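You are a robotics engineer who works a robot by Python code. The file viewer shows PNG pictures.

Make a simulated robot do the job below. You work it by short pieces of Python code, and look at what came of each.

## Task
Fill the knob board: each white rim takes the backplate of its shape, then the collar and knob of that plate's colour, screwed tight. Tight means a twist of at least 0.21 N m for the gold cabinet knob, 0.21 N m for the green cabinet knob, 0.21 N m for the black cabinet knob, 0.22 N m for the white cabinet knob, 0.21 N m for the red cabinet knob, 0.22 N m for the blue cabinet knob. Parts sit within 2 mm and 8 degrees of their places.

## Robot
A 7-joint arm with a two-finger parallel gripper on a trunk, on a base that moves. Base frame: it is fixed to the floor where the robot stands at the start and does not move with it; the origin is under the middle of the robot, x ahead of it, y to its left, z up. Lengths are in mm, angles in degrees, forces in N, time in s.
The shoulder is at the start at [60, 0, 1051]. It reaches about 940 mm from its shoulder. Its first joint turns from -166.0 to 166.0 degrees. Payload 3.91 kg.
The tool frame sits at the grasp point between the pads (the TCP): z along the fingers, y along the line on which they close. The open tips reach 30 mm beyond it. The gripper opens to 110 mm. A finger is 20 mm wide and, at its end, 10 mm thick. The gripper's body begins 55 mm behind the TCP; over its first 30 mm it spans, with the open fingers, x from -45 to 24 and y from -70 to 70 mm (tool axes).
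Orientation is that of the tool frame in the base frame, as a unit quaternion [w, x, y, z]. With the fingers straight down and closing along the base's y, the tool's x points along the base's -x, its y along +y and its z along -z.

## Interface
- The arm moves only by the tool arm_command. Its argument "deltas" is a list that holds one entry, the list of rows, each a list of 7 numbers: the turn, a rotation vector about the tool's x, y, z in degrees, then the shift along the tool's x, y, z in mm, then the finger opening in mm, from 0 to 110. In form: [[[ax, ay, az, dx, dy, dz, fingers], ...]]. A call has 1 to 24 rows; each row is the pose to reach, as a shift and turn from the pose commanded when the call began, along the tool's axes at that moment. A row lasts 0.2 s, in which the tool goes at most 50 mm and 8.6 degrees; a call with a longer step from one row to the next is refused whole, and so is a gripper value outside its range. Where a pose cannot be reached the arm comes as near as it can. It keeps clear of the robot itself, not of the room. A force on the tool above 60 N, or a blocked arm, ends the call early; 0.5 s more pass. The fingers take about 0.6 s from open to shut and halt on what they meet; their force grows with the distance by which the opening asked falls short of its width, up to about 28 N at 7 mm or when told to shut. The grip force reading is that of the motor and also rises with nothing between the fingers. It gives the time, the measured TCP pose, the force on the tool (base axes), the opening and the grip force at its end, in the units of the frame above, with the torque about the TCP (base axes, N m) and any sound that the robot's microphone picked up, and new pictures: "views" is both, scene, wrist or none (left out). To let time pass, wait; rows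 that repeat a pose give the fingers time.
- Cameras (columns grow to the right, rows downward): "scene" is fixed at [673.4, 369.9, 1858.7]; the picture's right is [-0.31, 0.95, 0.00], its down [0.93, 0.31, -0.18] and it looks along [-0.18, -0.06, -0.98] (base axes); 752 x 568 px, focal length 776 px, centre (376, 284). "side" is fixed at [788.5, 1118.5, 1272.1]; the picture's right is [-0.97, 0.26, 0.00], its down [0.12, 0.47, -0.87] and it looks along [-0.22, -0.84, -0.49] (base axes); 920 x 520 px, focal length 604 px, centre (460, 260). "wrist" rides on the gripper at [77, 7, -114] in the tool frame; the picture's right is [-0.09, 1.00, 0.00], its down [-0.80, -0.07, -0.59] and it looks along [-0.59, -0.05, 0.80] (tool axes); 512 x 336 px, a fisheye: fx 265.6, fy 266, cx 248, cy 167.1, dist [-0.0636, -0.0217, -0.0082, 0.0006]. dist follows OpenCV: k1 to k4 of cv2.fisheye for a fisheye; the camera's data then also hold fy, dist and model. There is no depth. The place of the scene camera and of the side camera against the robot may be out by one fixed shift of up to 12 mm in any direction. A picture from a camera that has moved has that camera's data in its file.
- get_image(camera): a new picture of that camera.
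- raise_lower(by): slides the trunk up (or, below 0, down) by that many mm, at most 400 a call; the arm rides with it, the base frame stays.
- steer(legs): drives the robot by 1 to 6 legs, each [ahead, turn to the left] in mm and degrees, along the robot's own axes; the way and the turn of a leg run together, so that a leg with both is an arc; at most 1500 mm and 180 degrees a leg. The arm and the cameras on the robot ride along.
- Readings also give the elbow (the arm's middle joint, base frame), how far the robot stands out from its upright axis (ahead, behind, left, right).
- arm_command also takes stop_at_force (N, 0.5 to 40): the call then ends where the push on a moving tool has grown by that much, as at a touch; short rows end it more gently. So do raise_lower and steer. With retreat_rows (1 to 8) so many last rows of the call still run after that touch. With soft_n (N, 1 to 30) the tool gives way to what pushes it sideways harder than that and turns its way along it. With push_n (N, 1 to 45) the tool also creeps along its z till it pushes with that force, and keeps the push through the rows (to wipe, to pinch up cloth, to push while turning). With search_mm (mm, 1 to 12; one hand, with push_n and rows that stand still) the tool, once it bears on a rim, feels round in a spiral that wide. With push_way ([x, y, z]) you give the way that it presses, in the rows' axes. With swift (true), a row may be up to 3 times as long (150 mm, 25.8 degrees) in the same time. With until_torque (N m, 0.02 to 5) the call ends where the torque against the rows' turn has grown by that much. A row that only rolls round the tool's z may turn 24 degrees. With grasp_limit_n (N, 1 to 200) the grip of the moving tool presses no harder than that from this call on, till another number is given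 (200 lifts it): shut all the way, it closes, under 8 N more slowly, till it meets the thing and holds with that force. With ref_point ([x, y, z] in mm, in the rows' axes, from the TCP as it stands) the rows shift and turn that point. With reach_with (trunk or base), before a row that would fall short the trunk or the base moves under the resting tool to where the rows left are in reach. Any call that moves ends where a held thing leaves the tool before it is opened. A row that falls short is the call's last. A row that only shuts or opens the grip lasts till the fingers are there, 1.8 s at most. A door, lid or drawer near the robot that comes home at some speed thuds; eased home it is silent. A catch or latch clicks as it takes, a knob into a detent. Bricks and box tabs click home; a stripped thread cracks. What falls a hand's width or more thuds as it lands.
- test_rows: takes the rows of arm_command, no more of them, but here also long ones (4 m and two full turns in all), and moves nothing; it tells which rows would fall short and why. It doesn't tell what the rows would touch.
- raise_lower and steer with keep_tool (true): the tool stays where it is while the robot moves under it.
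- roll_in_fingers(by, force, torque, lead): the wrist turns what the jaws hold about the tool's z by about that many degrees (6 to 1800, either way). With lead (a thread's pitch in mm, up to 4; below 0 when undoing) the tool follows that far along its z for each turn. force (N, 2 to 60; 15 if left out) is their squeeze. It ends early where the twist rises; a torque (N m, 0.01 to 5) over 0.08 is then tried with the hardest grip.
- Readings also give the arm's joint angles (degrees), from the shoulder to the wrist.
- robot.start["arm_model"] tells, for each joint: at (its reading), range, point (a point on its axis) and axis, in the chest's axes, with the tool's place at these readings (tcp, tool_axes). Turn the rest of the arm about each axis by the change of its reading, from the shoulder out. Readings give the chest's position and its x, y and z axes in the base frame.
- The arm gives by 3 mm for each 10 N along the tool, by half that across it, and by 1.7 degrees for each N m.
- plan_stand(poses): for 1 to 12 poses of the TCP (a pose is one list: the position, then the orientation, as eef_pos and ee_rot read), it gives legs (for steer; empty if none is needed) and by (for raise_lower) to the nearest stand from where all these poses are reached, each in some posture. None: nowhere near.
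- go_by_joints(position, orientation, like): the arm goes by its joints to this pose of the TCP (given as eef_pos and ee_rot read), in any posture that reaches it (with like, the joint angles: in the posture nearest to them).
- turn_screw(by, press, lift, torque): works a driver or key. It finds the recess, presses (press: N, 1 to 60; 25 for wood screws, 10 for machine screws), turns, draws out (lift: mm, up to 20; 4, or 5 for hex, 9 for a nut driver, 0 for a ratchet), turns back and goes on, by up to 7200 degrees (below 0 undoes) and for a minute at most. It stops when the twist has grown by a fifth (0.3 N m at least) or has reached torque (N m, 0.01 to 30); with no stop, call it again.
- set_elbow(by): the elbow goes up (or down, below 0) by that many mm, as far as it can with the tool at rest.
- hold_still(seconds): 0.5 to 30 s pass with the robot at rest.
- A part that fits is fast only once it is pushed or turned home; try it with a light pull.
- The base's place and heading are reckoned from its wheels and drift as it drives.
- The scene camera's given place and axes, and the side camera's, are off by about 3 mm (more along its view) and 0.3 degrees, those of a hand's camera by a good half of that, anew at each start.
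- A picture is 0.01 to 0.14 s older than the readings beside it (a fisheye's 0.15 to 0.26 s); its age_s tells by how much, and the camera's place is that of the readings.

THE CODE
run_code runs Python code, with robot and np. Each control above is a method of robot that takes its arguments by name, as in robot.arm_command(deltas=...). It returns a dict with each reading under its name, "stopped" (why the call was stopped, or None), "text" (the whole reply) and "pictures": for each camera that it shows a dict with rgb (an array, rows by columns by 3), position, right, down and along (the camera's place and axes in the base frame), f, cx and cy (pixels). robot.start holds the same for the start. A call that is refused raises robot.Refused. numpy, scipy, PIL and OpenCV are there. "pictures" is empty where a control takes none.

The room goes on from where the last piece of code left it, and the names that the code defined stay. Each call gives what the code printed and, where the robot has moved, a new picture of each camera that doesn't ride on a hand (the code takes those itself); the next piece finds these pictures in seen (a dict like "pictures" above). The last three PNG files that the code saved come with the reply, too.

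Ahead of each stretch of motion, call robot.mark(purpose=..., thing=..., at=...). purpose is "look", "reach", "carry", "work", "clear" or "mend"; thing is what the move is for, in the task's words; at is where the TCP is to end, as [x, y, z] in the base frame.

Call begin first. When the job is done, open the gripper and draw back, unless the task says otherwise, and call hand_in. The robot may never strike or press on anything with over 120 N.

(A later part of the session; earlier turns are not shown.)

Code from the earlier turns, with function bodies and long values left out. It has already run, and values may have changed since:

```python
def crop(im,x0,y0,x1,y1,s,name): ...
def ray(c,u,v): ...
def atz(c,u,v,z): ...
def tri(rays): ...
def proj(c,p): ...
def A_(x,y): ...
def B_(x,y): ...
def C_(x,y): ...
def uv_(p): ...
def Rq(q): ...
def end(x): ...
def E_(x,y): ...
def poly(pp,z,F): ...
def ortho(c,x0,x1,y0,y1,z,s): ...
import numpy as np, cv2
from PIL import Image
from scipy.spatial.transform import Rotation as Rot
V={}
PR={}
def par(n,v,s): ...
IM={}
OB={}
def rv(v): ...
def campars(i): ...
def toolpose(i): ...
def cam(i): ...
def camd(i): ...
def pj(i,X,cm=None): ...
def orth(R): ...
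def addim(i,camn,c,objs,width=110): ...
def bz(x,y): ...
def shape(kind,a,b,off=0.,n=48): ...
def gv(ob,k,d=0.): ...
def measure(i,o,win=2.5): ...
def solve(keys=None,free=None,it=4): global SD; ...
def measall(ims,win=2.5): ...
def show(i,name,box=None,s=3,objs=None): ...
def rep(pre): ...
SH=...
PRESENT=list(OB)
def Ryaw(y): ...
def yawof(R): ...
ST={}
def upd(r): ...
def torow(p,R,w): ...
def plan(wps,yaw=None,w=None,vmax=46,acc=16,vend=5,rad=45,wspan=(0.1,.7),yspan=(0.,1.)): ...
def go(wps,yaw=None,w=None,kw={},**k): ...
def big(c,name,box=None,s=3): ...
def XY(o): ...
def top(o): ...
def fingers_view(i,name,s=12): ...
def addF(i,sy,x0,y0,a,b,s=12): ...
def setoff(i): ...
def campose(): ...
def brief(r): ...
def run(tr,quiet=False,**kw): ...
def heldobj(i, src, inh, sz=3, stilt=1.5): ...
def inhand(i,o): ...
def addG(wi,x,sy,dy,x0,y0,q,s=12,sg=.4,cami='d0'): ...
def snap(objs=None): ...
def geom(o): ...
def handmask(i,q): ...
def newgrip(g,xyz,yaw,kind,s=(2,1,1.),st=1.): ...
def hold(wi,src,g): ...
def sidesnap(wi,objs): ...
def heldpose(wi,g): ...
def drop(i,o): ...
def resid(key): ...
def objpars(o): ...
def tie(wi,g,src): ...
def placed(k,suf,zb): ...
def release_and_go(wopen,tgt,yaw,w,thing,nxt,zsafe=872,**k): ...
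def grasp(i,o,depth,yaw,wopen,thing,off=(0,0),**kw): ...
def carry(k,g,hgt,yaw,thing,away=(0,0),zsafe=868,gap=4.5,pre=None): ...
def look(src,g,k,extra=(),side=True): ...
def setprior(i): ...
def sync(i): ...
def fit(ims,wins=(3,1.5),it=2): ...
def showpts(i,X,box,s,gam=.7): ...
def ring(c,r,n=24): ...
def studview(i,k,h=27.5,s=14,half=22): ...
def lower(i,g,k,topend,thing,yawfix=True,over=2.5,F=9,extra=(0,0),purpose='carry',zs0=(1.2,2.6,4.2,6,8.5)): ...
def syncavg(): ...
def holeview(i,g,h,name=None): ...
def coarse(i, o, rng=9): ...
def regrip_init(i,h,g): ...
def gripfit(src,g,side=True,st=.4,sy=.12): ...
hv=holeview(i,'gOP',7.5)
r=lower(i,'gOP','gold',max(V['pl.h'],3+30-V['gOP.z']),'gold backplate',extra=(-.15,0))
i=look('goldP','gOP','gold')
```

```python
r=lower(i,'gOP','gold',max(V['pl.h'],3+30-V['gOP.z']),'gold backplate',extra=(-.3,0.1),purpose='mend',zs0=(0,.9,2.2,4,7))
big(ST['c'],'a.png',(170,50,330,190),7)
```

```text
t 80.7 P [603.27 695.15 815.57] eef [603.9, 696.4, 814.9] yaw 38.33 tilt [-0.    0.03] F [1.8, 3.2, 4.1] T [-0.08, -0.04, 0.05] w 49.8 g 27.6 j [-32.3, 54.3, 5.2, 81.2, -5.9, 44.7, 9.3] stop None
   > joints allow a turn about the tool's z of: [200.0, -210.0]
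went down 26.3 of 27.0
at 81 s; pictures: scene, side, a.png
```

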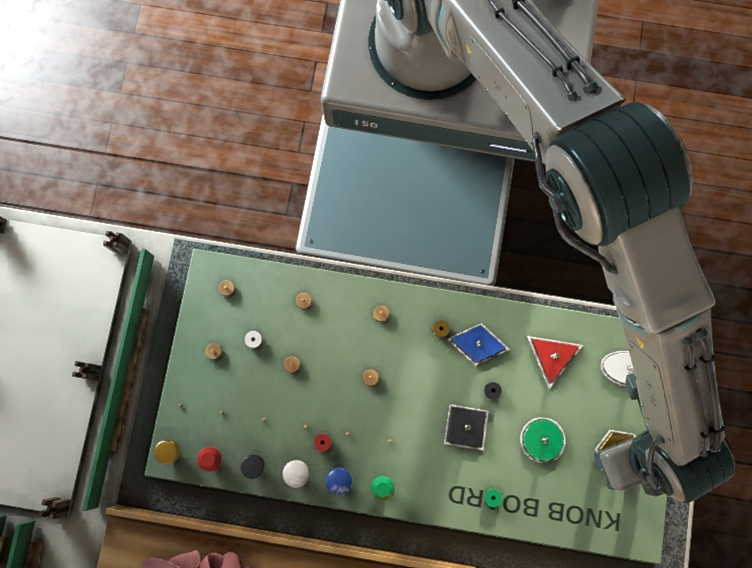

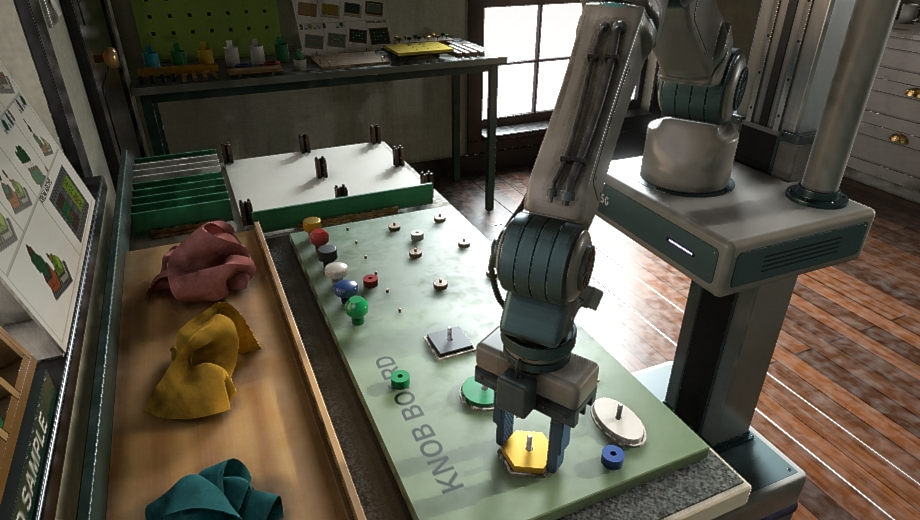

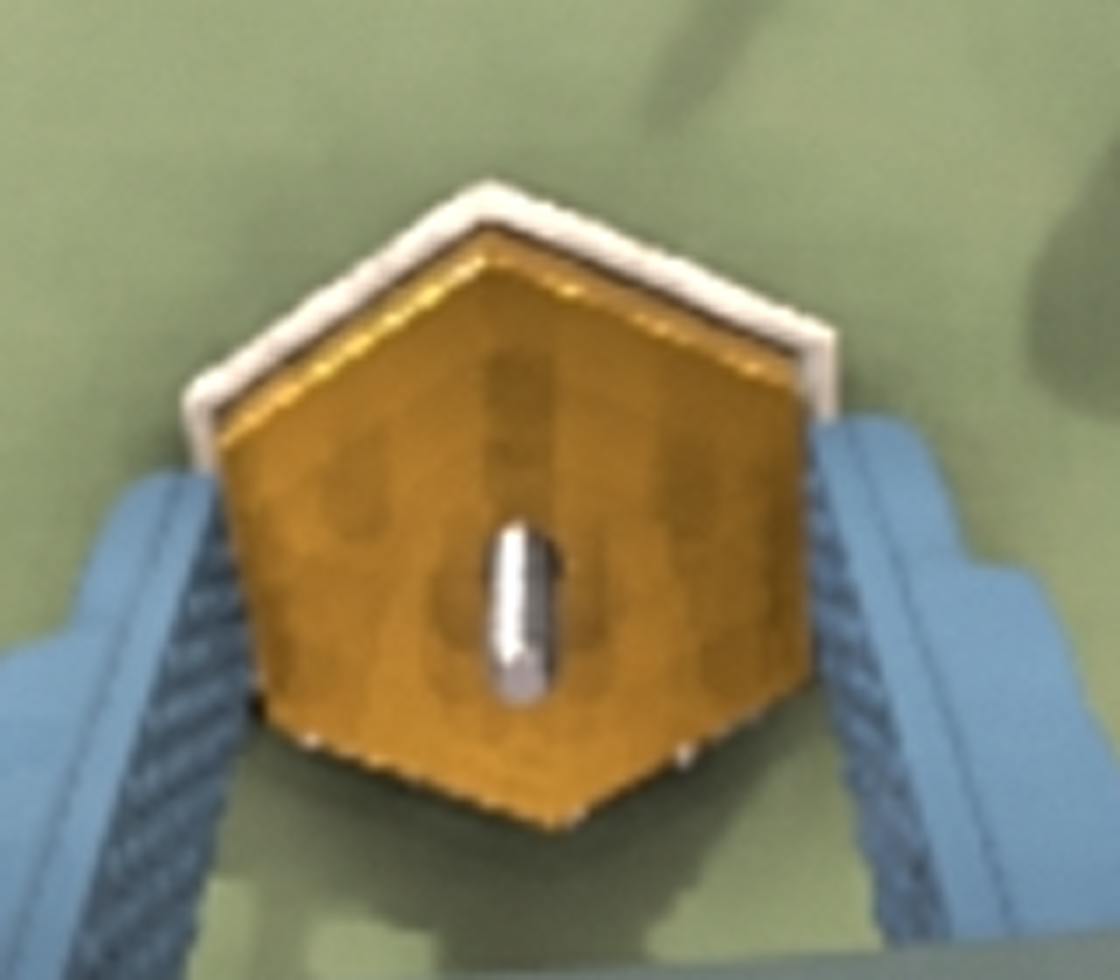

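```python
syncavg();ST['p']=ST['p']-[0,0,2]
xy=XY('blueC');tgt=np.array([*xy,top('blueC')+30+20])
r=release_and_go(60,tgt,40,36,'gold backplate','blue collar',zsafe=862)
n=placed('gold','P',0);PRESENT.remove('goldR')
i=snap();di=sidesnap(i,[n,'greenP2'])
fit([i,di],(3,1.5))
for p in('z0','t','w.',i,'blueC','goldP2','goldR','c.'): rep(p)
show(i,'a.png');show(di,'b.png',(440,350,680,500),6)
```

```text
opened 59.8 [0.7, -0.4, 0.1] None []
t 83.9 P [521.73 726.46 843.28] eef [522.8, 725.8, 843.1] yaw 40.05 tilt [0.05 0.05] F [-0.1, -0.2, 0.6] T [0.0, 0.01, 0.02] w 36.2 g 0.1 j [-39.7, 47.7, 5.6, 89.8, -6.0, 42.9, 15.8] stop None
   > joints allow a turn about the tool's z of: [200.0, -220.0]
z0 781.87(0.31)
tx 0.05(0.79), ty 0.17(0.54)
w.x 0.50(0.21), w.y 2.67(0.14), w.z -4.57(0.29), w.a -0.09(0.04), w.b -0.01(0.05), w.c 0.02(0.05)
w24.x -0.64(0.22), w24.y 0.08(0.22), w24.z -0.06(0.29), w24.a -0.10(0.08), w24.b 0.06(0.08), w24.c 0.02(0.06)
blueC.x 522.32(0.20), blueC.y 727.10(0.19)
goldP2.x 602.57(0.26), goldP2.y 695.10(0.33), goldP2.zb 0.20(0.30), goldP2.yaw 99.24(0.95), goldP2.rx -0.34(0.55), goldP2.ry -0.86(0.65)
goldR.x 602.75(0.20), goldR.y 695.42(0.18), goldR.yaw 98.79(0.33)
c.h 11.54(0.09), c.r 11.45(0.02)
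at 84 s; pictures: scene, side, a.png, b.png
```

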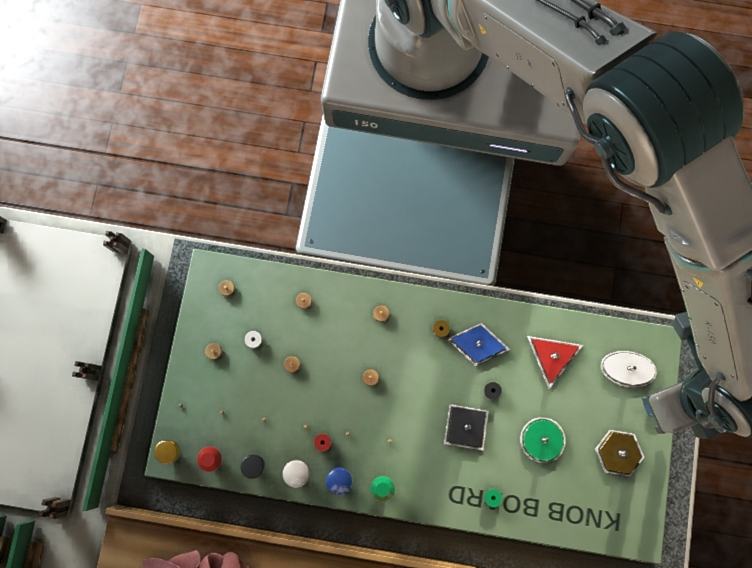

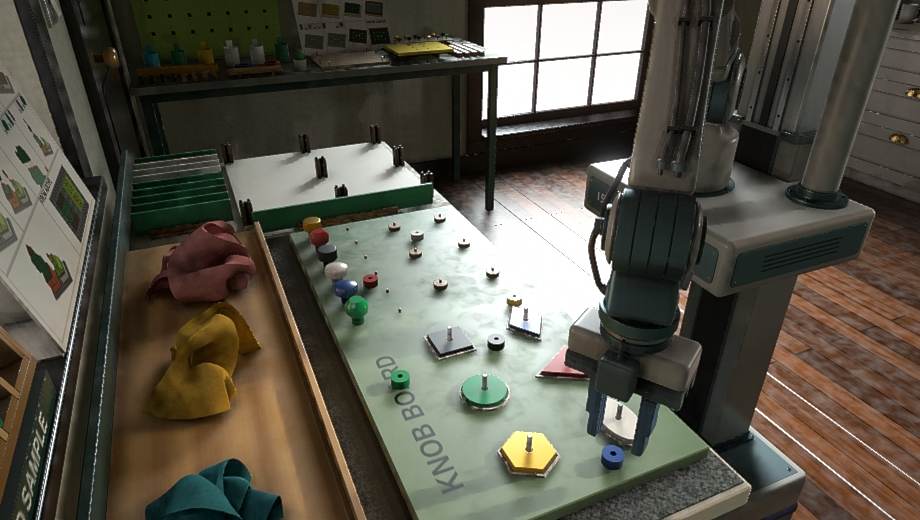

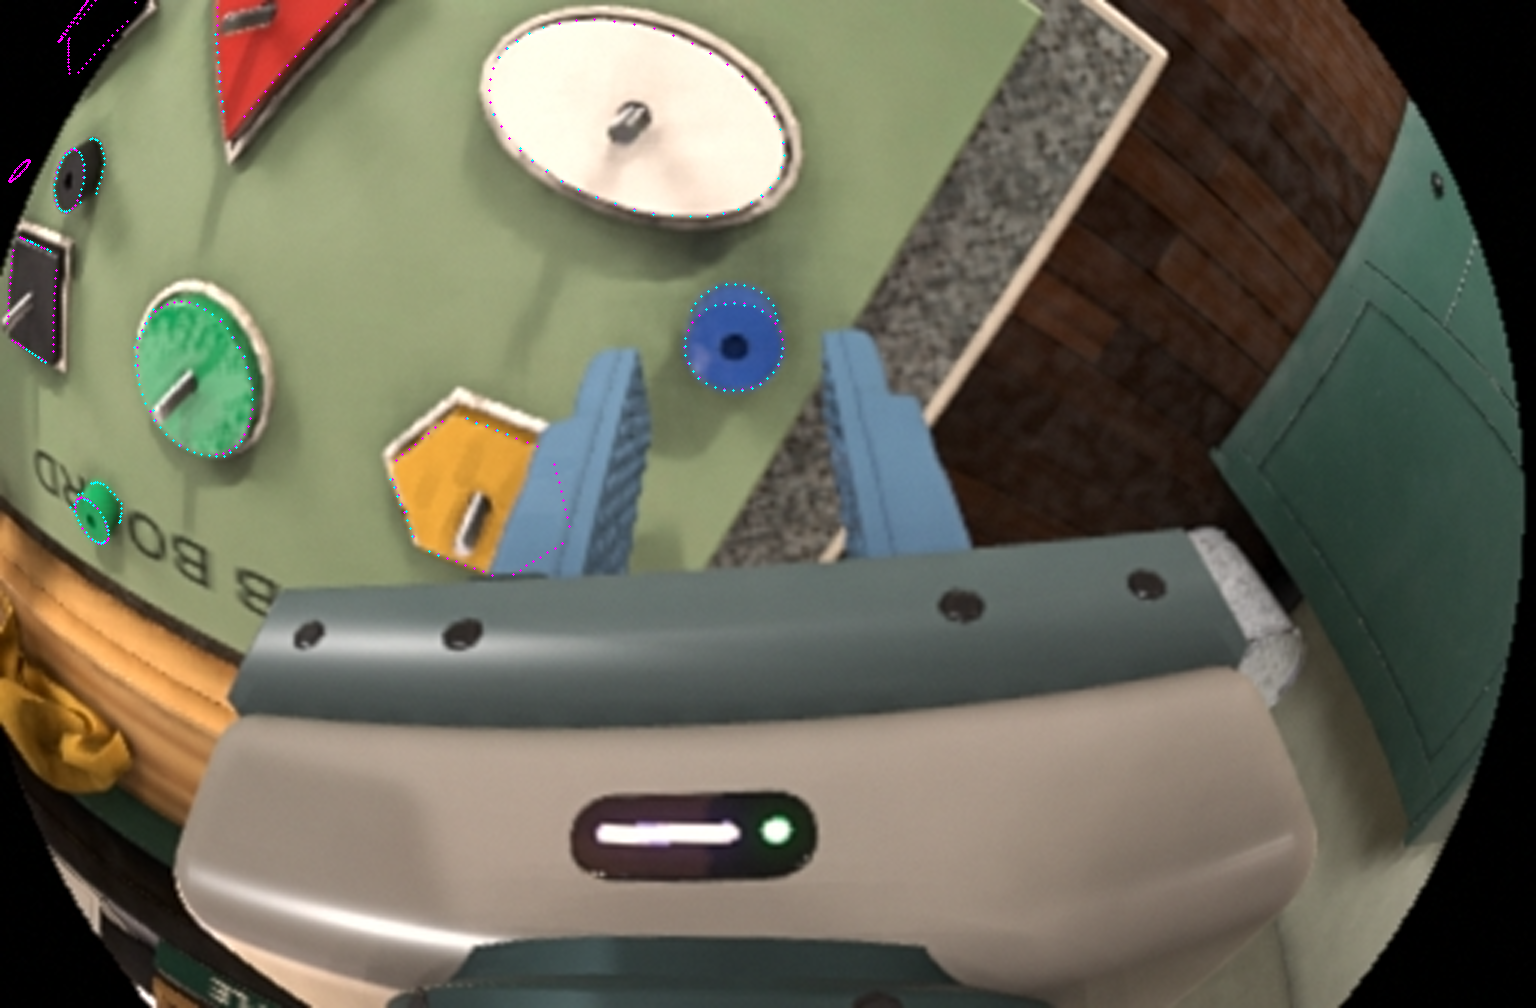

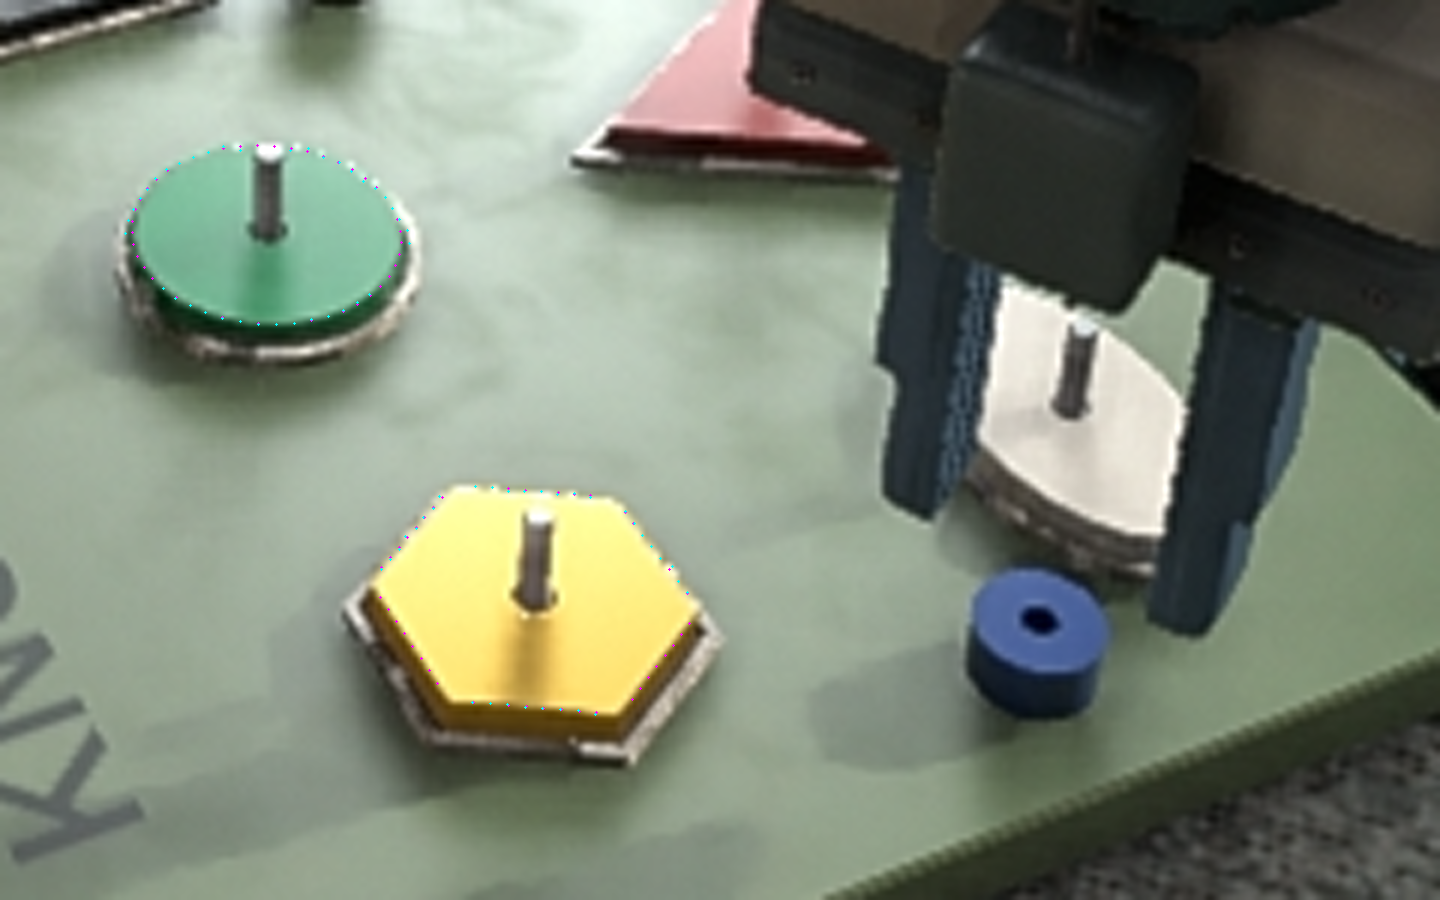

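```python
for k in SH:
    PR[k+'P2.zb']=(0,.1);PR[k+'P2.rx']=(0,.1);PR[k+'P2.ry']=(0,.1)
    c=XY(k+'R');PR[k+'P2.x']=(c[0],.35);PR[k+'P2.y']=(c[1],.35)
par('hole.r',3.4,.3)
_measure=measure
def measure(i,o,win=2.5):
    if OB[o].get('hole'):
        s=IM[i]['objs'];IM[i]['objs']=[]
        try: _measure(i,o,min(win,2))
        finally: IM[i]['objs']=s
    else: _measure(i,o,win)
_hold=hold
def hold(wi,src,g):
    n=_hold(wi,src,g)
    if src.endswith('C'):
        OB[n+'h']=dict(type='prism',kind='circ',a='hole.r',h=0.,n=16,frame=wi,g=g,hole=True,w=.8,bot=False);IM[wi]['objs'].append(n+'h')
    return n
def look(src,g,k,extra=(),side=True):
    i=snap();h=hold(i,src,g);ims=[i]
    if side: ims.append(sidesnap(i,[h,k+'P2']+list(extra)))
    fit(ims,(3,1.5),it=2);hp,hy=heldpose(i,g);c=XY(k+'R')
    rep(g);rep(i);print(k,'stud',c.round(2),'plate',XY(k+'P2').round(2))
    print('to stud',(c-hp[:2]).round(2),'top over board %.1f'%(hp[2]-bz(*c)))
    q=pj('d0',hp)[0].astype(int)
    if side: show(ims[1],'a.png',(max(0,q[0]-40),q[1]-25,q[0]+40,min(520,q[1]+50)),9)
    show(i,'b.png',(185,60,315,175),8)
    return i
solve(it=2);sync(i)
def do_collar(i,k,g,yaw,yaw2,wopen=33):
    r=grasp(i,k+'C',8.2,yaw,wopen,k+' collar')
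    i=gripfit(k+'C',g)
    hv=holeview(i,g,11.5)
    if r['stopped'] is None and 21.5<r['width']<24:
        r=carry(k,g,V['c.h'],yaw2,k+' collar',gap=3.0,zsafe=864)
        i=look(k+'C',g,k);Image.fromarray(np.hstack([hv,holeview(i,g,11.5)])).save('c.png')
    return i
i=do_collar(i,'blue','gBC',40,28)
```

```text
target [522.3 727.1 815.2] 6
t 85.7 P [523.01 728.25 814.5 ] eef [524.1, 725.8, 815.1] yaw 39.95 tilt [-0.11  0.19] F [-0.1, 0.2, -0.1] T [-0.04, 0.0, -0.03] w 21.2 g 28.3 j [-39.8, 50.7, 5.3, 89.3, -6.2, 40.4, 15.9] stop None
   > joints allow a turn about the tool's z of: [200.0, -220.0]
coarse shift [0. 2.]
gBC.x -0.27(0.21), gBC.y -0.01(0.10), gBC.z 20.46(0.38), gBC.yaw -39.95(0.00), gBC.rx -0.03(0.39), gBC.ry 0.08(0.37)
w25.x -0.27(0.21), w25.y -1.56(0.19), w25.z -0.34(0.28), w25.a 0.01(0.09), w25.b 0.02(0.08), w25.c 0.12(0.07)
at 86 s; pictures: scene, side
```

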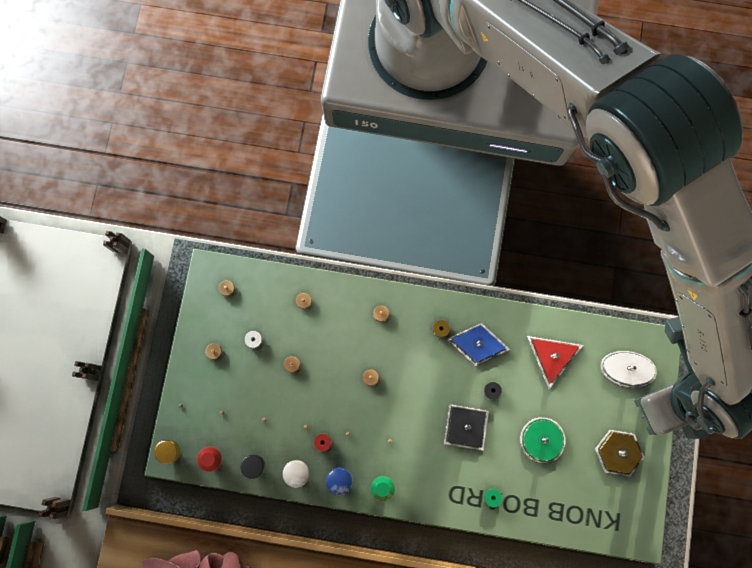

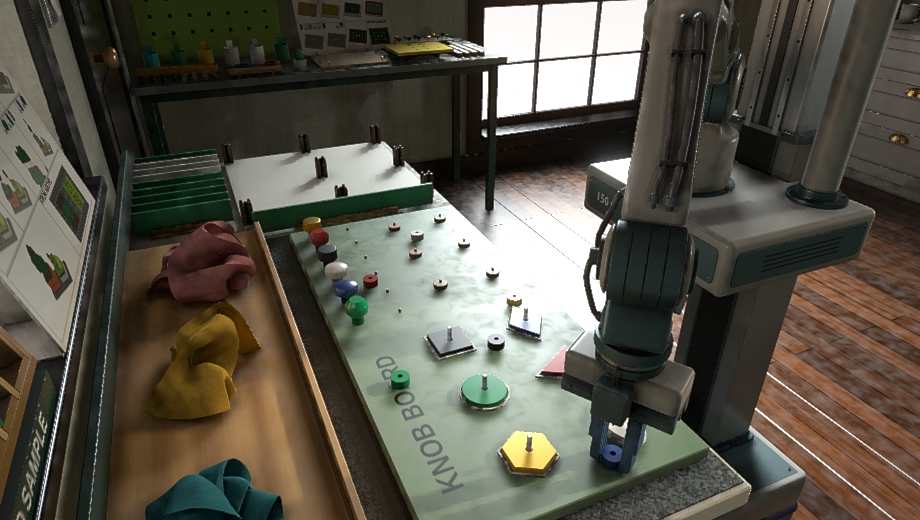

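```python
show(i,'a.png',(195,80,295,170),10);show('d25','b.png',(575,410,655,490),10)
```

```text
at 86 s; pictures: a.png, b.png
```

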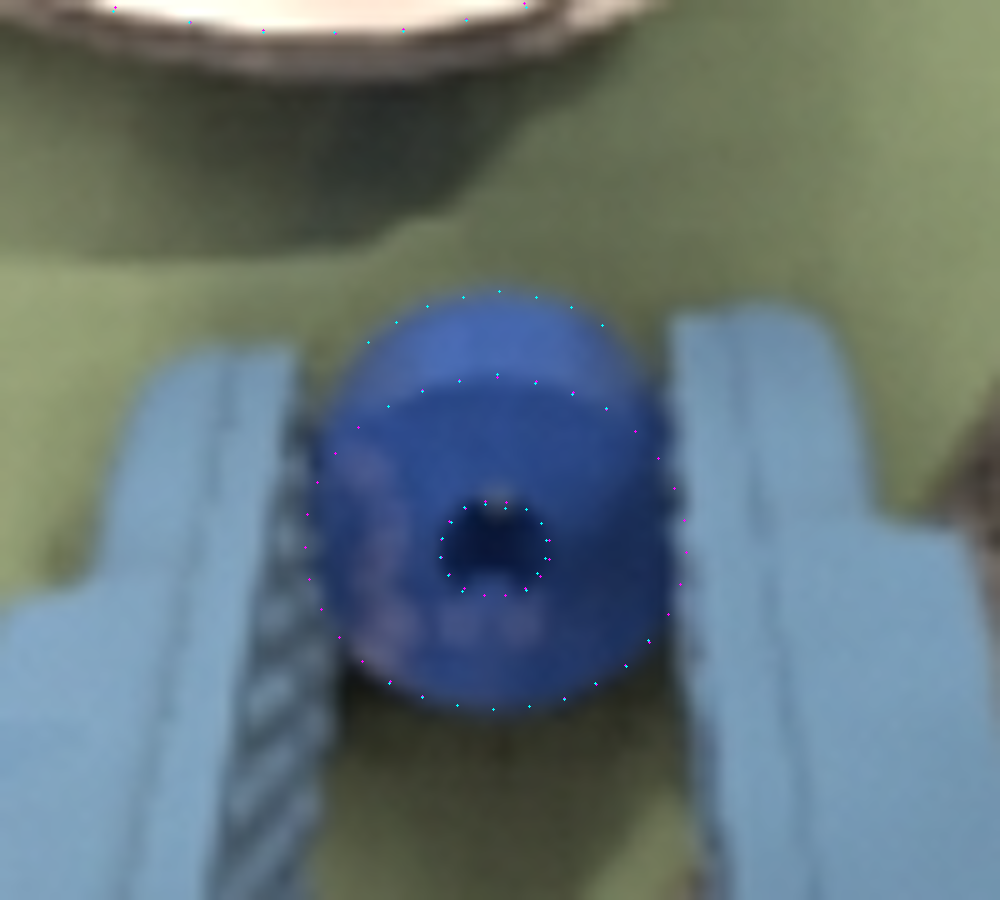

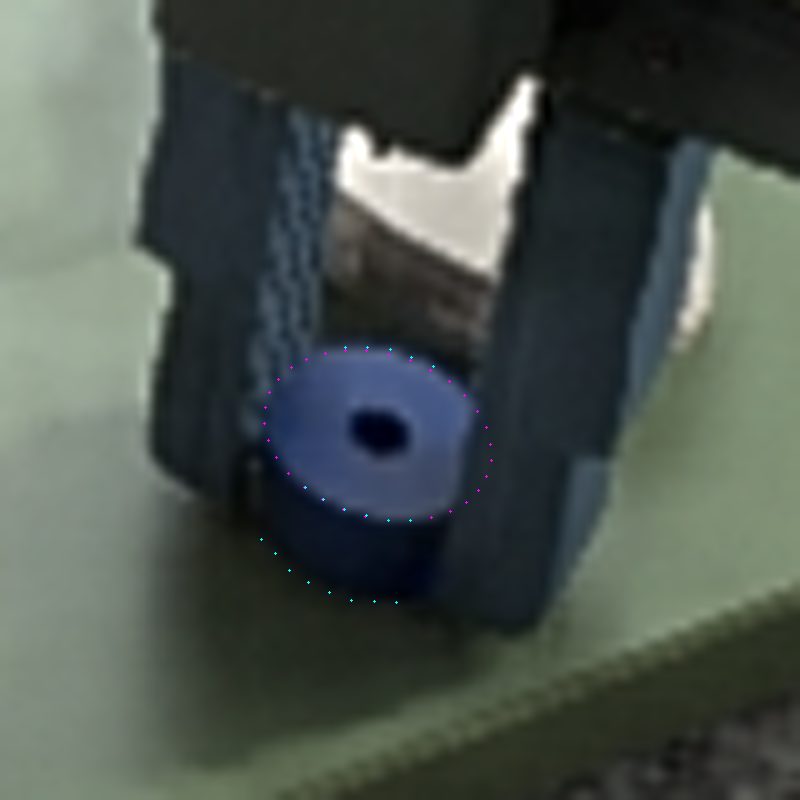

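```python
def do_collar(i,k,g,yaw,yaw2,wopen=33):
    r=grasp(i,k+'C',8.0,yaw,wopen,k+' collar')
    i=gripfit(k+'C',g)
    hv=holeview(i,g,11.5)
    if r['stopped'] is None and 20<r['width']<24:
        r=carry(k,g,V['c.h'],yaw2,k+' collar',gap=3.0,zsafe=864)
        i=look(k+'C',g,k);Image.fromarray(np.hstack([hv,holeview(i,g,11.5)])).save('c.png')
    return i
r=carry('blue','gBC',V['c.h'],28,'blue collar',gap=3.0,zsafe=864)
i=look('blueC','gBC','blue');rep('hole')
```

```text
rows 12 target [521.  470.5 844.7]
t 88.5 P [521.02 469.59 845.19] eef [521.5, 470.2, 845.2] yaw 28.06 tilt [ 0.2  -0.31] F [-0.5, -0.8, -0.2] T [0.02, 0.04, 0.0] w 21.1 g 28.5 j [-17.8, 31.1, 2.8, 125.7, -3.7, 23.0, 3.5] stop None
   > joints allow a turn about the tool's z of: [230.0, -230.0]
gBC.x -0.27(0.19), gBC.y -0.01(0.09), gBC.z 20.48(0.35), gBC.yaw -39.95(0.00), gBC.rx 0.01(0.39), gBC.ry 0.15(0.35)
w26.x 0.17(0.20), w26.y 0.82(0.20), w26.z 0.08(0.27), w26.a -0.01(0.09), w26.b 0.01(0.11), w26.c 0.04(0.07)
blue stud [521.2  470.56] plate [521.19 471.09]
to stud [-0.34 -0.04] top over board 42.9
hole.r 3.26(0.09)
at 89 s; pictures: scene, side, a.png, b.png
```

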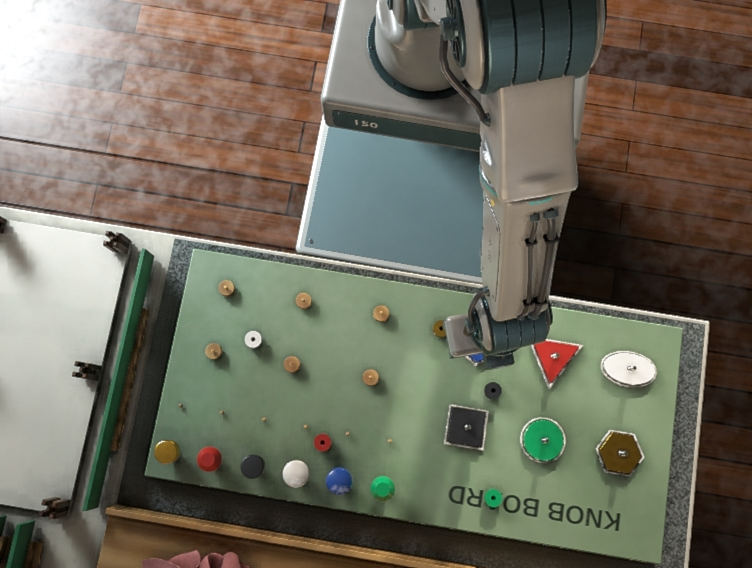

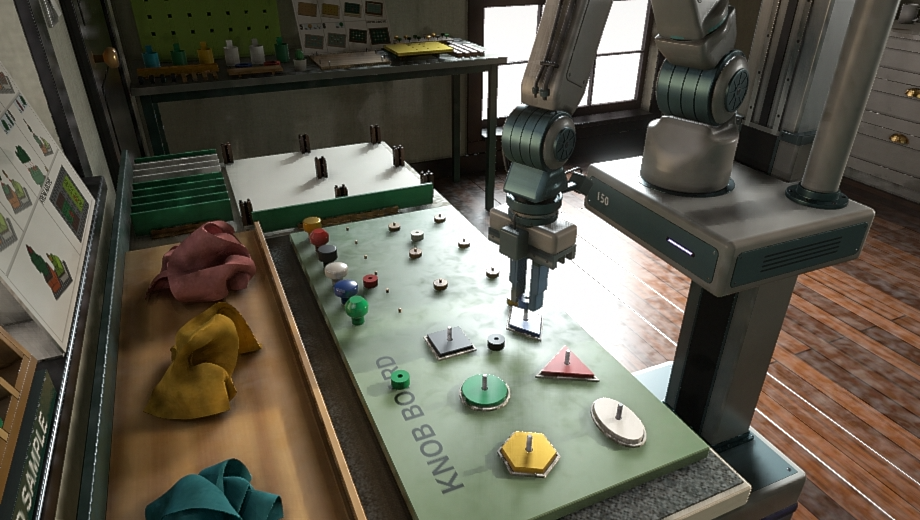

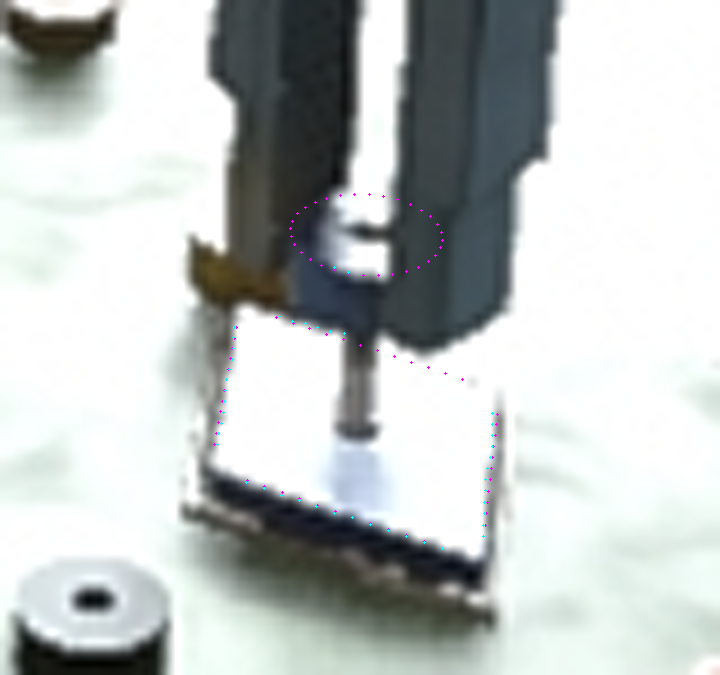

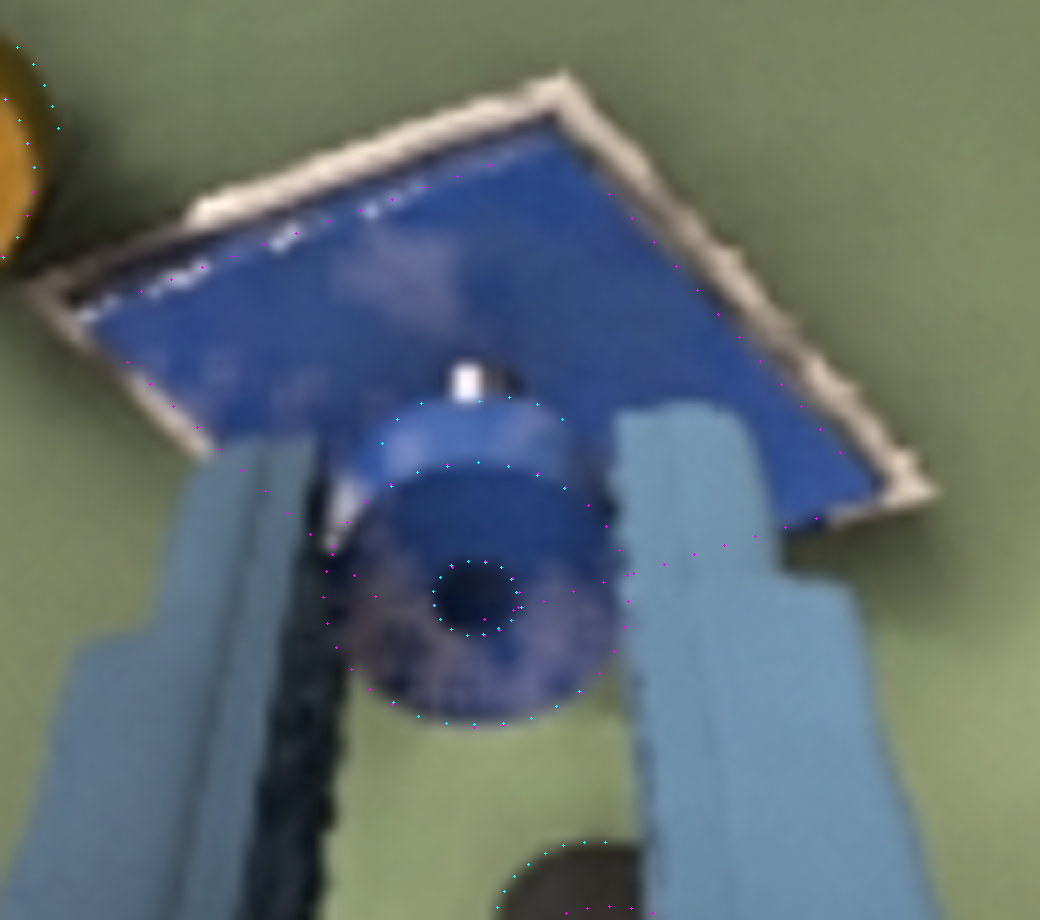

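```python
def collar_down(i,k,g,**kw):
    r=lower(i,g,k,V['pl.h']+V['c.h'],k+' collar',yawfix=False,F=11,**kw)
    big(ST['c'],'c.png',(185,60,315,175),6)
    syncavg();d,D=ST['down'];ok=abs(d-D)<2.6
    if ok and not r['stopped']: ST['p']=ST['p']-[0,0,1.5]
    return ok
def to_collar(kprev,k,yaw):
    xy=XY(k+'C');tgt=np.array([*xy,top(k+'C')+30+20])
    r=release_and_go(33,tgt,yaw,35,kprev+' collar',k+' collar',zsafe=858)
    n=placed(kprev,'C',V['pl.h']);OB[n]['bot']=True
    PR[n+'.rx']=(0,.3);PR[n+'.ry']=(0,.3)
    i=snap();di=sidesnap(i,[n])
    fit([i,di],(3,1.5))
    for p in(i,k+'C',n): rep(p)
    show(i,'a.png',s=2);q=pj('d0',np.r_[XY(n),top(n)])[0].astype(int);show(di,'b.png',(q[0]-50,q[1]-40,q[0]+50,q[1]+40),8)
    return i
if collar_down(i,'blue','gBC'): i=to_collar('blue','gold',46)
```

```text
t 90.3 P [519.45 471.36 842.5 ] eef [519.6, 469.7, 841.9] yaw 28.19 tilt [0.01 0.25] F [0.8, 0.8, -0.8] T [0.0, 0.01, 0.02] w 21.1 g 28.6 j [-17.8, 31.7, 2.9, 125.5, -3.6, 23.1, 3.5] stop stopped in row 6: the force on the tool changed by as much as was asked; the commanded pose now lies on the row's line, as far along as the tool got
   > joints allow a turn about the tool's z of: [230.0, -230.0]
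   > stopped in row 6: the force on the tool changed by as much as was asked; the commanded pose now lies on the row's line, as far along as the tool got
went down 2.8 of 23.9
at 90 s; pictures: scene, side, c.png
```

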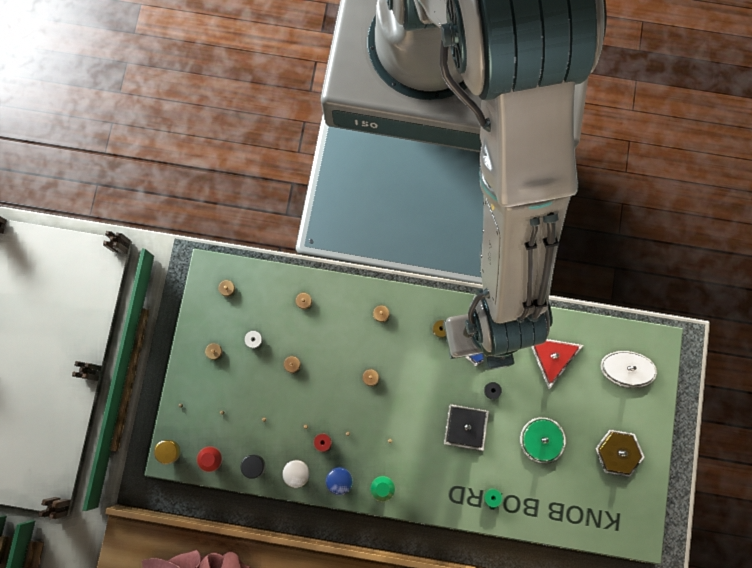

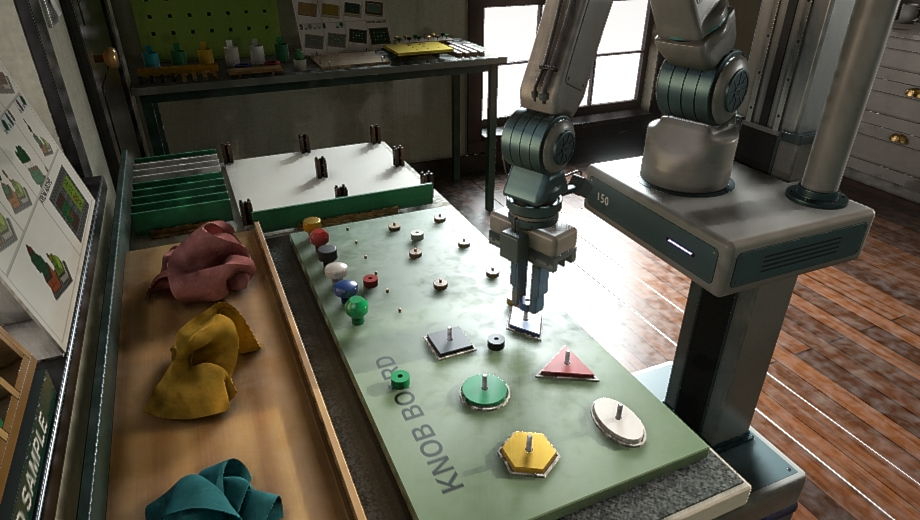

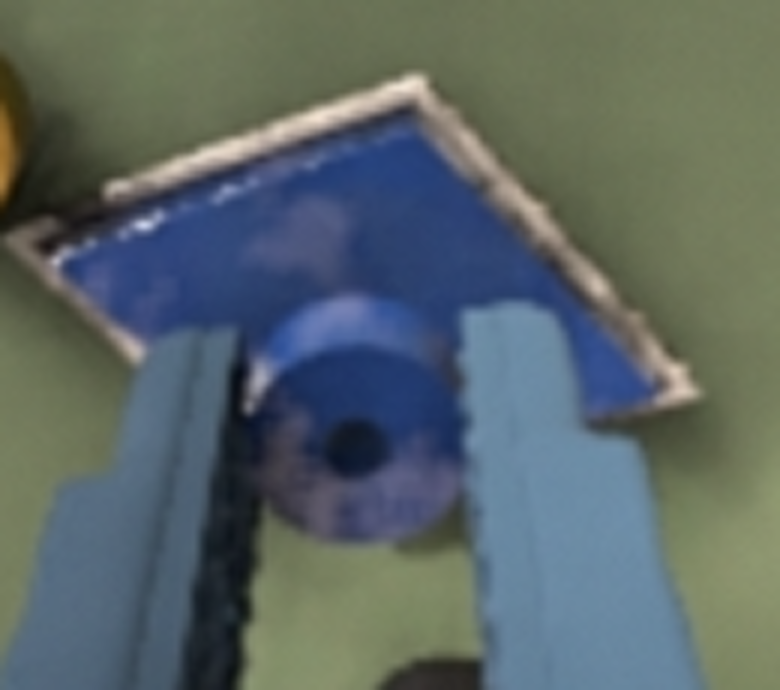

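```python
print(toolpose('w26')[0])
i=look('blueC','gBC','blue');print(toolpose(i)[0])
for j in IM:
    if IM[j]['cam']=='wrist':
        tp,tR=toolpose(j);print(j,tp.round(1),Rot.from_matrix(tR@Ryaw(yawof(tR)).T).as_rotvec(degrees=True)[:2].round(2),(IM[j]['tp']-tp).round(1),(IM[j]['eef']-tp).round(1),IM[j]['j'])
```

```text
[521.19117936 470.40938538 845.27421998]
gBC.x -0.27(0.17), gBC.y -0.00(0.08), gBC.z 20.48(0.34), gBC.yaw -39.95(0.00), gBC.rx -0.00(0.38), gBC.ry 0.14(0.34)
w27.x 0.48(0.20), w27.y -0.59(0.19), w27.z -0.76(0.26), w27.a -0.06(0.08), w27.b -0.03(0.11), w27.c -0.11(0.07)
blue stud [521.19 470.54] plate [521.22 471.09]
to stud [ 1.11 -0.34] top over board 39.4
[519.93016316 470.76910632 841.73708269]
w1 [ 572.5  171.2 1039.6] [ 0.11 -0.09] [-0.2 -1.7  0.5] [-0.5 -1.2 -0.1] [17.3, 11.6, -6.7, 113.7, 1.7, 54.8, -24.8]
w2 [645.7 121.6 856.5] [0.04 0.16] [ 0.9  0.4 -0. ] [0.2 0.5 0.6] [18.6, 39.5, -10.1, 104.8, 10.8, 36.8, -7.2]
w3 [648.3 125.2 819.2] [0.06 0.03] [-0.4  1.1 -0. ] [0.6 0.  0.8] [18.9, 43.8, -9.2, 104.4, 11.7, 32.9, -7.1]
w4 [618.9 591.4 884.5] [-0.04 -0.3 ] [0.4 0.2 1. ] [-0.8 -0.6  0.4] [-23.8, 40.9, 3.9, 94.8, -3.9, 44.3, 2.4]
w5 [621.5 592.6 842.6] [ 0.01 -0.22] [ 0.1  0.8 -0.5] [-0.6  0.8 -1.3] [-24.1, 45.5, 3.6, 94.5, -4.3, 40.0, 2.7]
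w6 [621.3 594.1 815. ] [-0.08  0.19] [-0.1  1.3  0.6] [-0.5  0.9 -0.3] [-24.2, 48.6, 3.4, 93.7, -4.2, 38.1, 3.2]
w7 [579.8 705.9 843.9] [-0.07  0.11] [-0.2 -0.4  0.8] [-0.3 -0.5  0.3] [-42.7, 50.5, -7.6, 83.7, 8.1, 46.6, 53.8]
w8 [579.7 706.2 818.4] [0.18 0.08] [ 0.4 -0.2  0.8] [-0.4  0.5 -0.1] [-42.5, 52.9, -7.2, 83.8, 8.5, 43.8, 53.5]
w9 [487.6 678.5 845.8] [ 0.07 -0.28] [-0.2  0.5 -0.3] [-0.8 -0.5 -0.7] [-45.1, 40.9, -2.5, 103.8, 2.7, 35.2, 40.9]
w10 [581.4 449.6 844.5] [0.2  0.01] [-0.6  0.4 -0.2] [ 0.3  0.1 -0.3] [-11.9, 35.2, 2.7, 116.7, -3.0, 28.0, -3.0]
w11 [583.6 451.2 814. ] [-0.17 -0.09] [0.7 0.  1.4] [0.4 0.7 0.4] [-12.7, 39.3, 2.0, 115.9, -3.5, 24.8, -2.3]
w12 [519.8 470.8 845.1] [-0.22 -0.02] [ 1.8  0.7 -0.7] [-0.5  0.8 -0.6] [-32.7, 32.1, -14.5, 125.6, 18.4, 24.4, 58.1]
w13 [521.  469.5 842.4] [0.01 0.19] [-0.1  1.2  0.1] [ 0.2 -0.3  0.8] [-32.0, 32.4, -14.0, 125.5, 18.9, 24.2, 57.7]
w14 [521.9 328.2 850.6] [ 0.12 -0.3 ] [ 0.9  0.  -0.3] [-0.4  0.1 -2.1] [-12.3, 27.8, -14.3, 133.6, 19.8, 20.2, 39.7]
w15 [522.4 331.  819.9] [-0.16  0.13] [-1.   0.5  0.3] [ 1.  -0.2  0.2] [-10.3, 32.5, -11.5, 133.0, 22.0, 16.4, 38.7]
w16 [633.6 488.  844.6] [ 0.   -0.03] [ 0.5  0.6 -0.5] [-1.1 -2.  -1.5] [-17.6, 41.1, -2.2, 103.7, 2.4, 35.2, 12.9]
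w17 [543.8 230.1 850. ] [0.04 0.21] [-0.2  0.3  0.8] [-0.7 -0.4 -1.6] [6.5, 29.4, -10.4, 129.3, 13.1, 22.6, 11.3]
w18 [544.9 228.6 821.4] [-0.13  0.05] [ 1.3 -0.   1.1] [ 0.  -0.3  1.2] [8.4, 33.4, -8.4, 129.2, 14.8, 18.2, 10.3]
w19 [502.1 584.4 845.8] [-0.08 -0.16] [-1.   0.9 -0.6] [-0.3  0.   0.3] [-30.4, 35.4, 4.7, 115.8, -5.8, 28.8, 9.1]
w20 [612.7 343.4 848.7] [-0.01  0.57] [0.  0.5 0.4] [-0.7 -0.2 -0.6] [-2.9, 35.1, -3.6, 115.8, 4.1, 29.8, 5.1]
w21 [612.1 342.8 821.7] [ 0.19 -0.43] [-0.9  0.2  1. ] [ 0.7  0.4 -1.1] [-2.5, 38.1, -3.1, 116.4, 4.8, 25.2, 5.1]
w22 [603.7 697.6 846.1] [-0.31  0.23] [ 0.6 -1.  -0.7] [-0.1 -1.2 -3. ] [-32.2, 51.7, 5.4, 80.9, -5.7, 47.9, 9.1]
w23 [602.9 695.  841.8] [ 0.18 -0.24] [ 0.5 -0.5  0.4] [ 0.2  0.5 -0.1] [-32.3, 51.5, 5.2, 81.9, -5.8, 46.7, 9.3]
w24 [521.2 726.5 843.3] [-0.06  0.16] [ 0.5 -0.1 -0. ] [ 1.6 -0.7 -0.2] [-39.7, 47.7, 5.6, 89.8, -6.0, 42.9, 15.8]
w25 [522.7 726.7 814.1] [-0.11  0.22] [0.3 1.6 0.4] [ 1.4 -0.9  1. ] [-39.8, 50.7, 5.3, 89.3, -6.2, 40.4, 15.9]
w26 [521.2 470.4 845.3] [ 0.2 -0.3] [-0.1 -0.8 -0.1] [ 0.3 -0.2 -0.1] [-17.8, 31.1, 2.8, 125.7, -3.7, 23.0, 3.5]
w27 [519.9 470.8 841.7] [-0.06  0.22] [-0.5  0.6  0.8] [-0.3 -1.1  0.2] [-17.8, 31.7, 2.9, 125.5, -3.6, 23.1, 3.5]
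at 90 s; pictures: a.png, b.png
```

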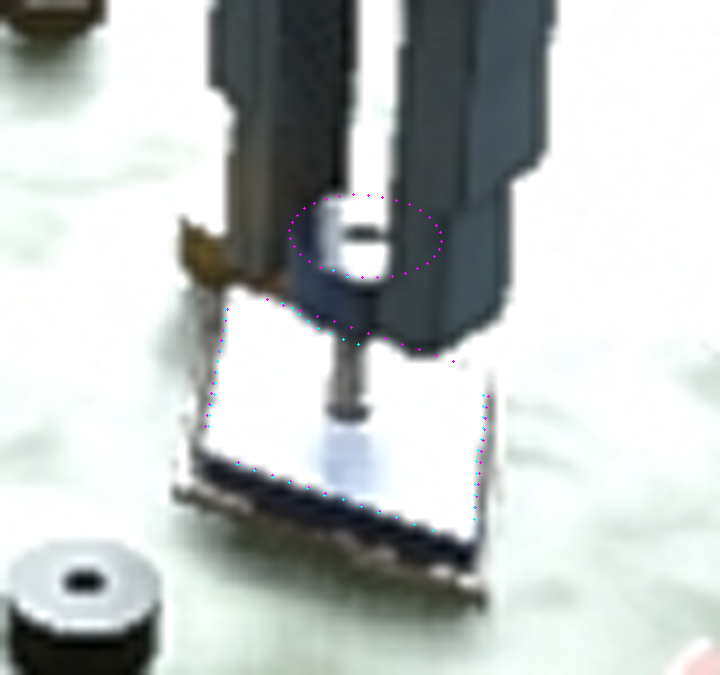

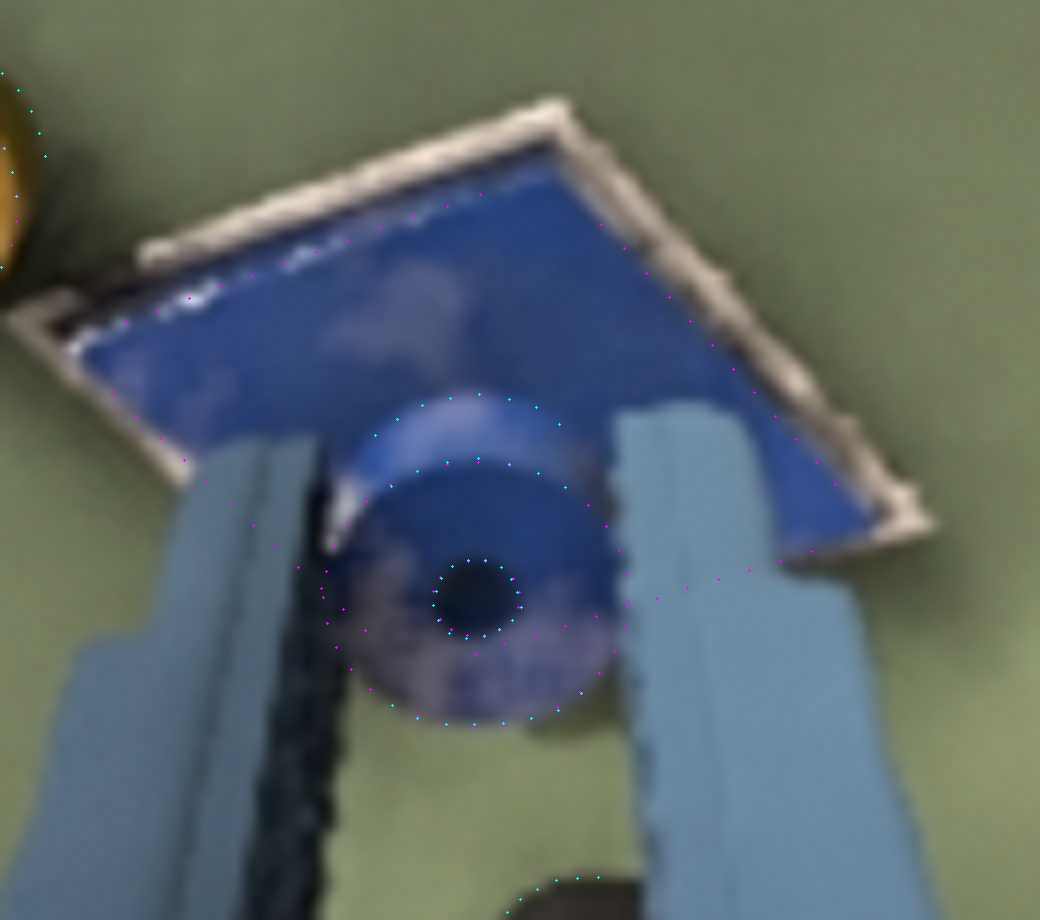

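```python
def send(rows,**kw):
    r=robot.arm_command(deltas=[[[round(float(x),3) for x in row] for row in rows]],**kw);upd(r);ST['wc']=rows[-1][6];campose();brief(r);return r
def lower(i,g,k,topend,thing,over=2.5,F=11,extra=(0,0),purpose='carry',zs0=(1.0,2.2,3.6,5.2,7.5),gain=1.,**_):
    hp,hy=heldpose(i,g);c=XY(k+'R');d=np.r_[c-hp[:2],0]*gain+ST['R']@np.array([extra[0],extra[1],0])
    D=hp[2]-bz(*c)-topend;p0=ST['p']+d
    robot.mark(purpose=purpose,thing=thing,at=[round(p0[0]),round(p0[1]),round(p0[2]-D)])
    zs=list(zs0)
    while zs[-1]<D-7: zs.append(min(zs[-1]+5,D-4))
    zs+=[z for z in(D-2,D-.4,D+over/2,D+over) if z>zs[-1]+.5]
    z0=ST['p'][2]
    r=send([[0,0,0,*(ST['R'].T@(d-[0,0,z])),0] for z in zs],stop_at_force=F)
    ST['down']=(z0-(ST['p'][2]+ST['eef'][2])/2,D);print('went down %.1f of %.1f'%ST['down'])
    return r
if collar_down(i,'blue','gBC',purpose='mend',zs0=(-.3,.6,2,4,7),gain=.9): i=to_collar('blue','gold',46)
```

```text
t 92.7 P [521.6  470.51 823.3 ] eef [522.6, 469.9, 820.9] yaw 28.02 tilt [-0.06  0.22] F [-0.5, 0.0, 7.6] T [-0.04, 0.08, -0.02] w 21.1 g 28.0 j [-18.0, 34.7, 2.5, 125.1, -3.9, 20.5, 3.7] stop None
   > joints allow a turn about the tool's z of: [230.0, -230.0]
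went down 19.6 of 20.4
opened 33.2 [-0.2, -0.4, 0.1] None []
t 96.1 P [516.22 415.88 842.4 ] eef [514.4, 415.4, 841.0] yaw 46.05 tilt [-0.17  0.05] F [-0.5, 0.7, 1.1] T [-0.01, -0.03, 0.03] w 34.1 g 0.0 j [-7.3, 29.7, 6.8, 130.7, -10.5, 20.2, -14.8] stop None
   > joints allow a turn about the tool's z of: [260.0, -210.0]
w28.x -0.79(0.19), w28.y -0.14(0.23), w28.z -1.09(0.35), w28.a -0.01(0.11), w28.b -0.00(0.10), w28.c -0.06(0.10)
goldC.x 517.40(0.13), goldC.y 415.40(0.13)
blueC2.x 521.59(0.40), blueC2.y 470.32(0.63), blueC2.zb 7.59(0.52), blueC2.yaw 98.88(0.00), blueC2.rx -0.00(0.30), blueC2.ry -0.01(0.30)
at 96 s; pictures: scene, side, c.png, a.png, b.png
```

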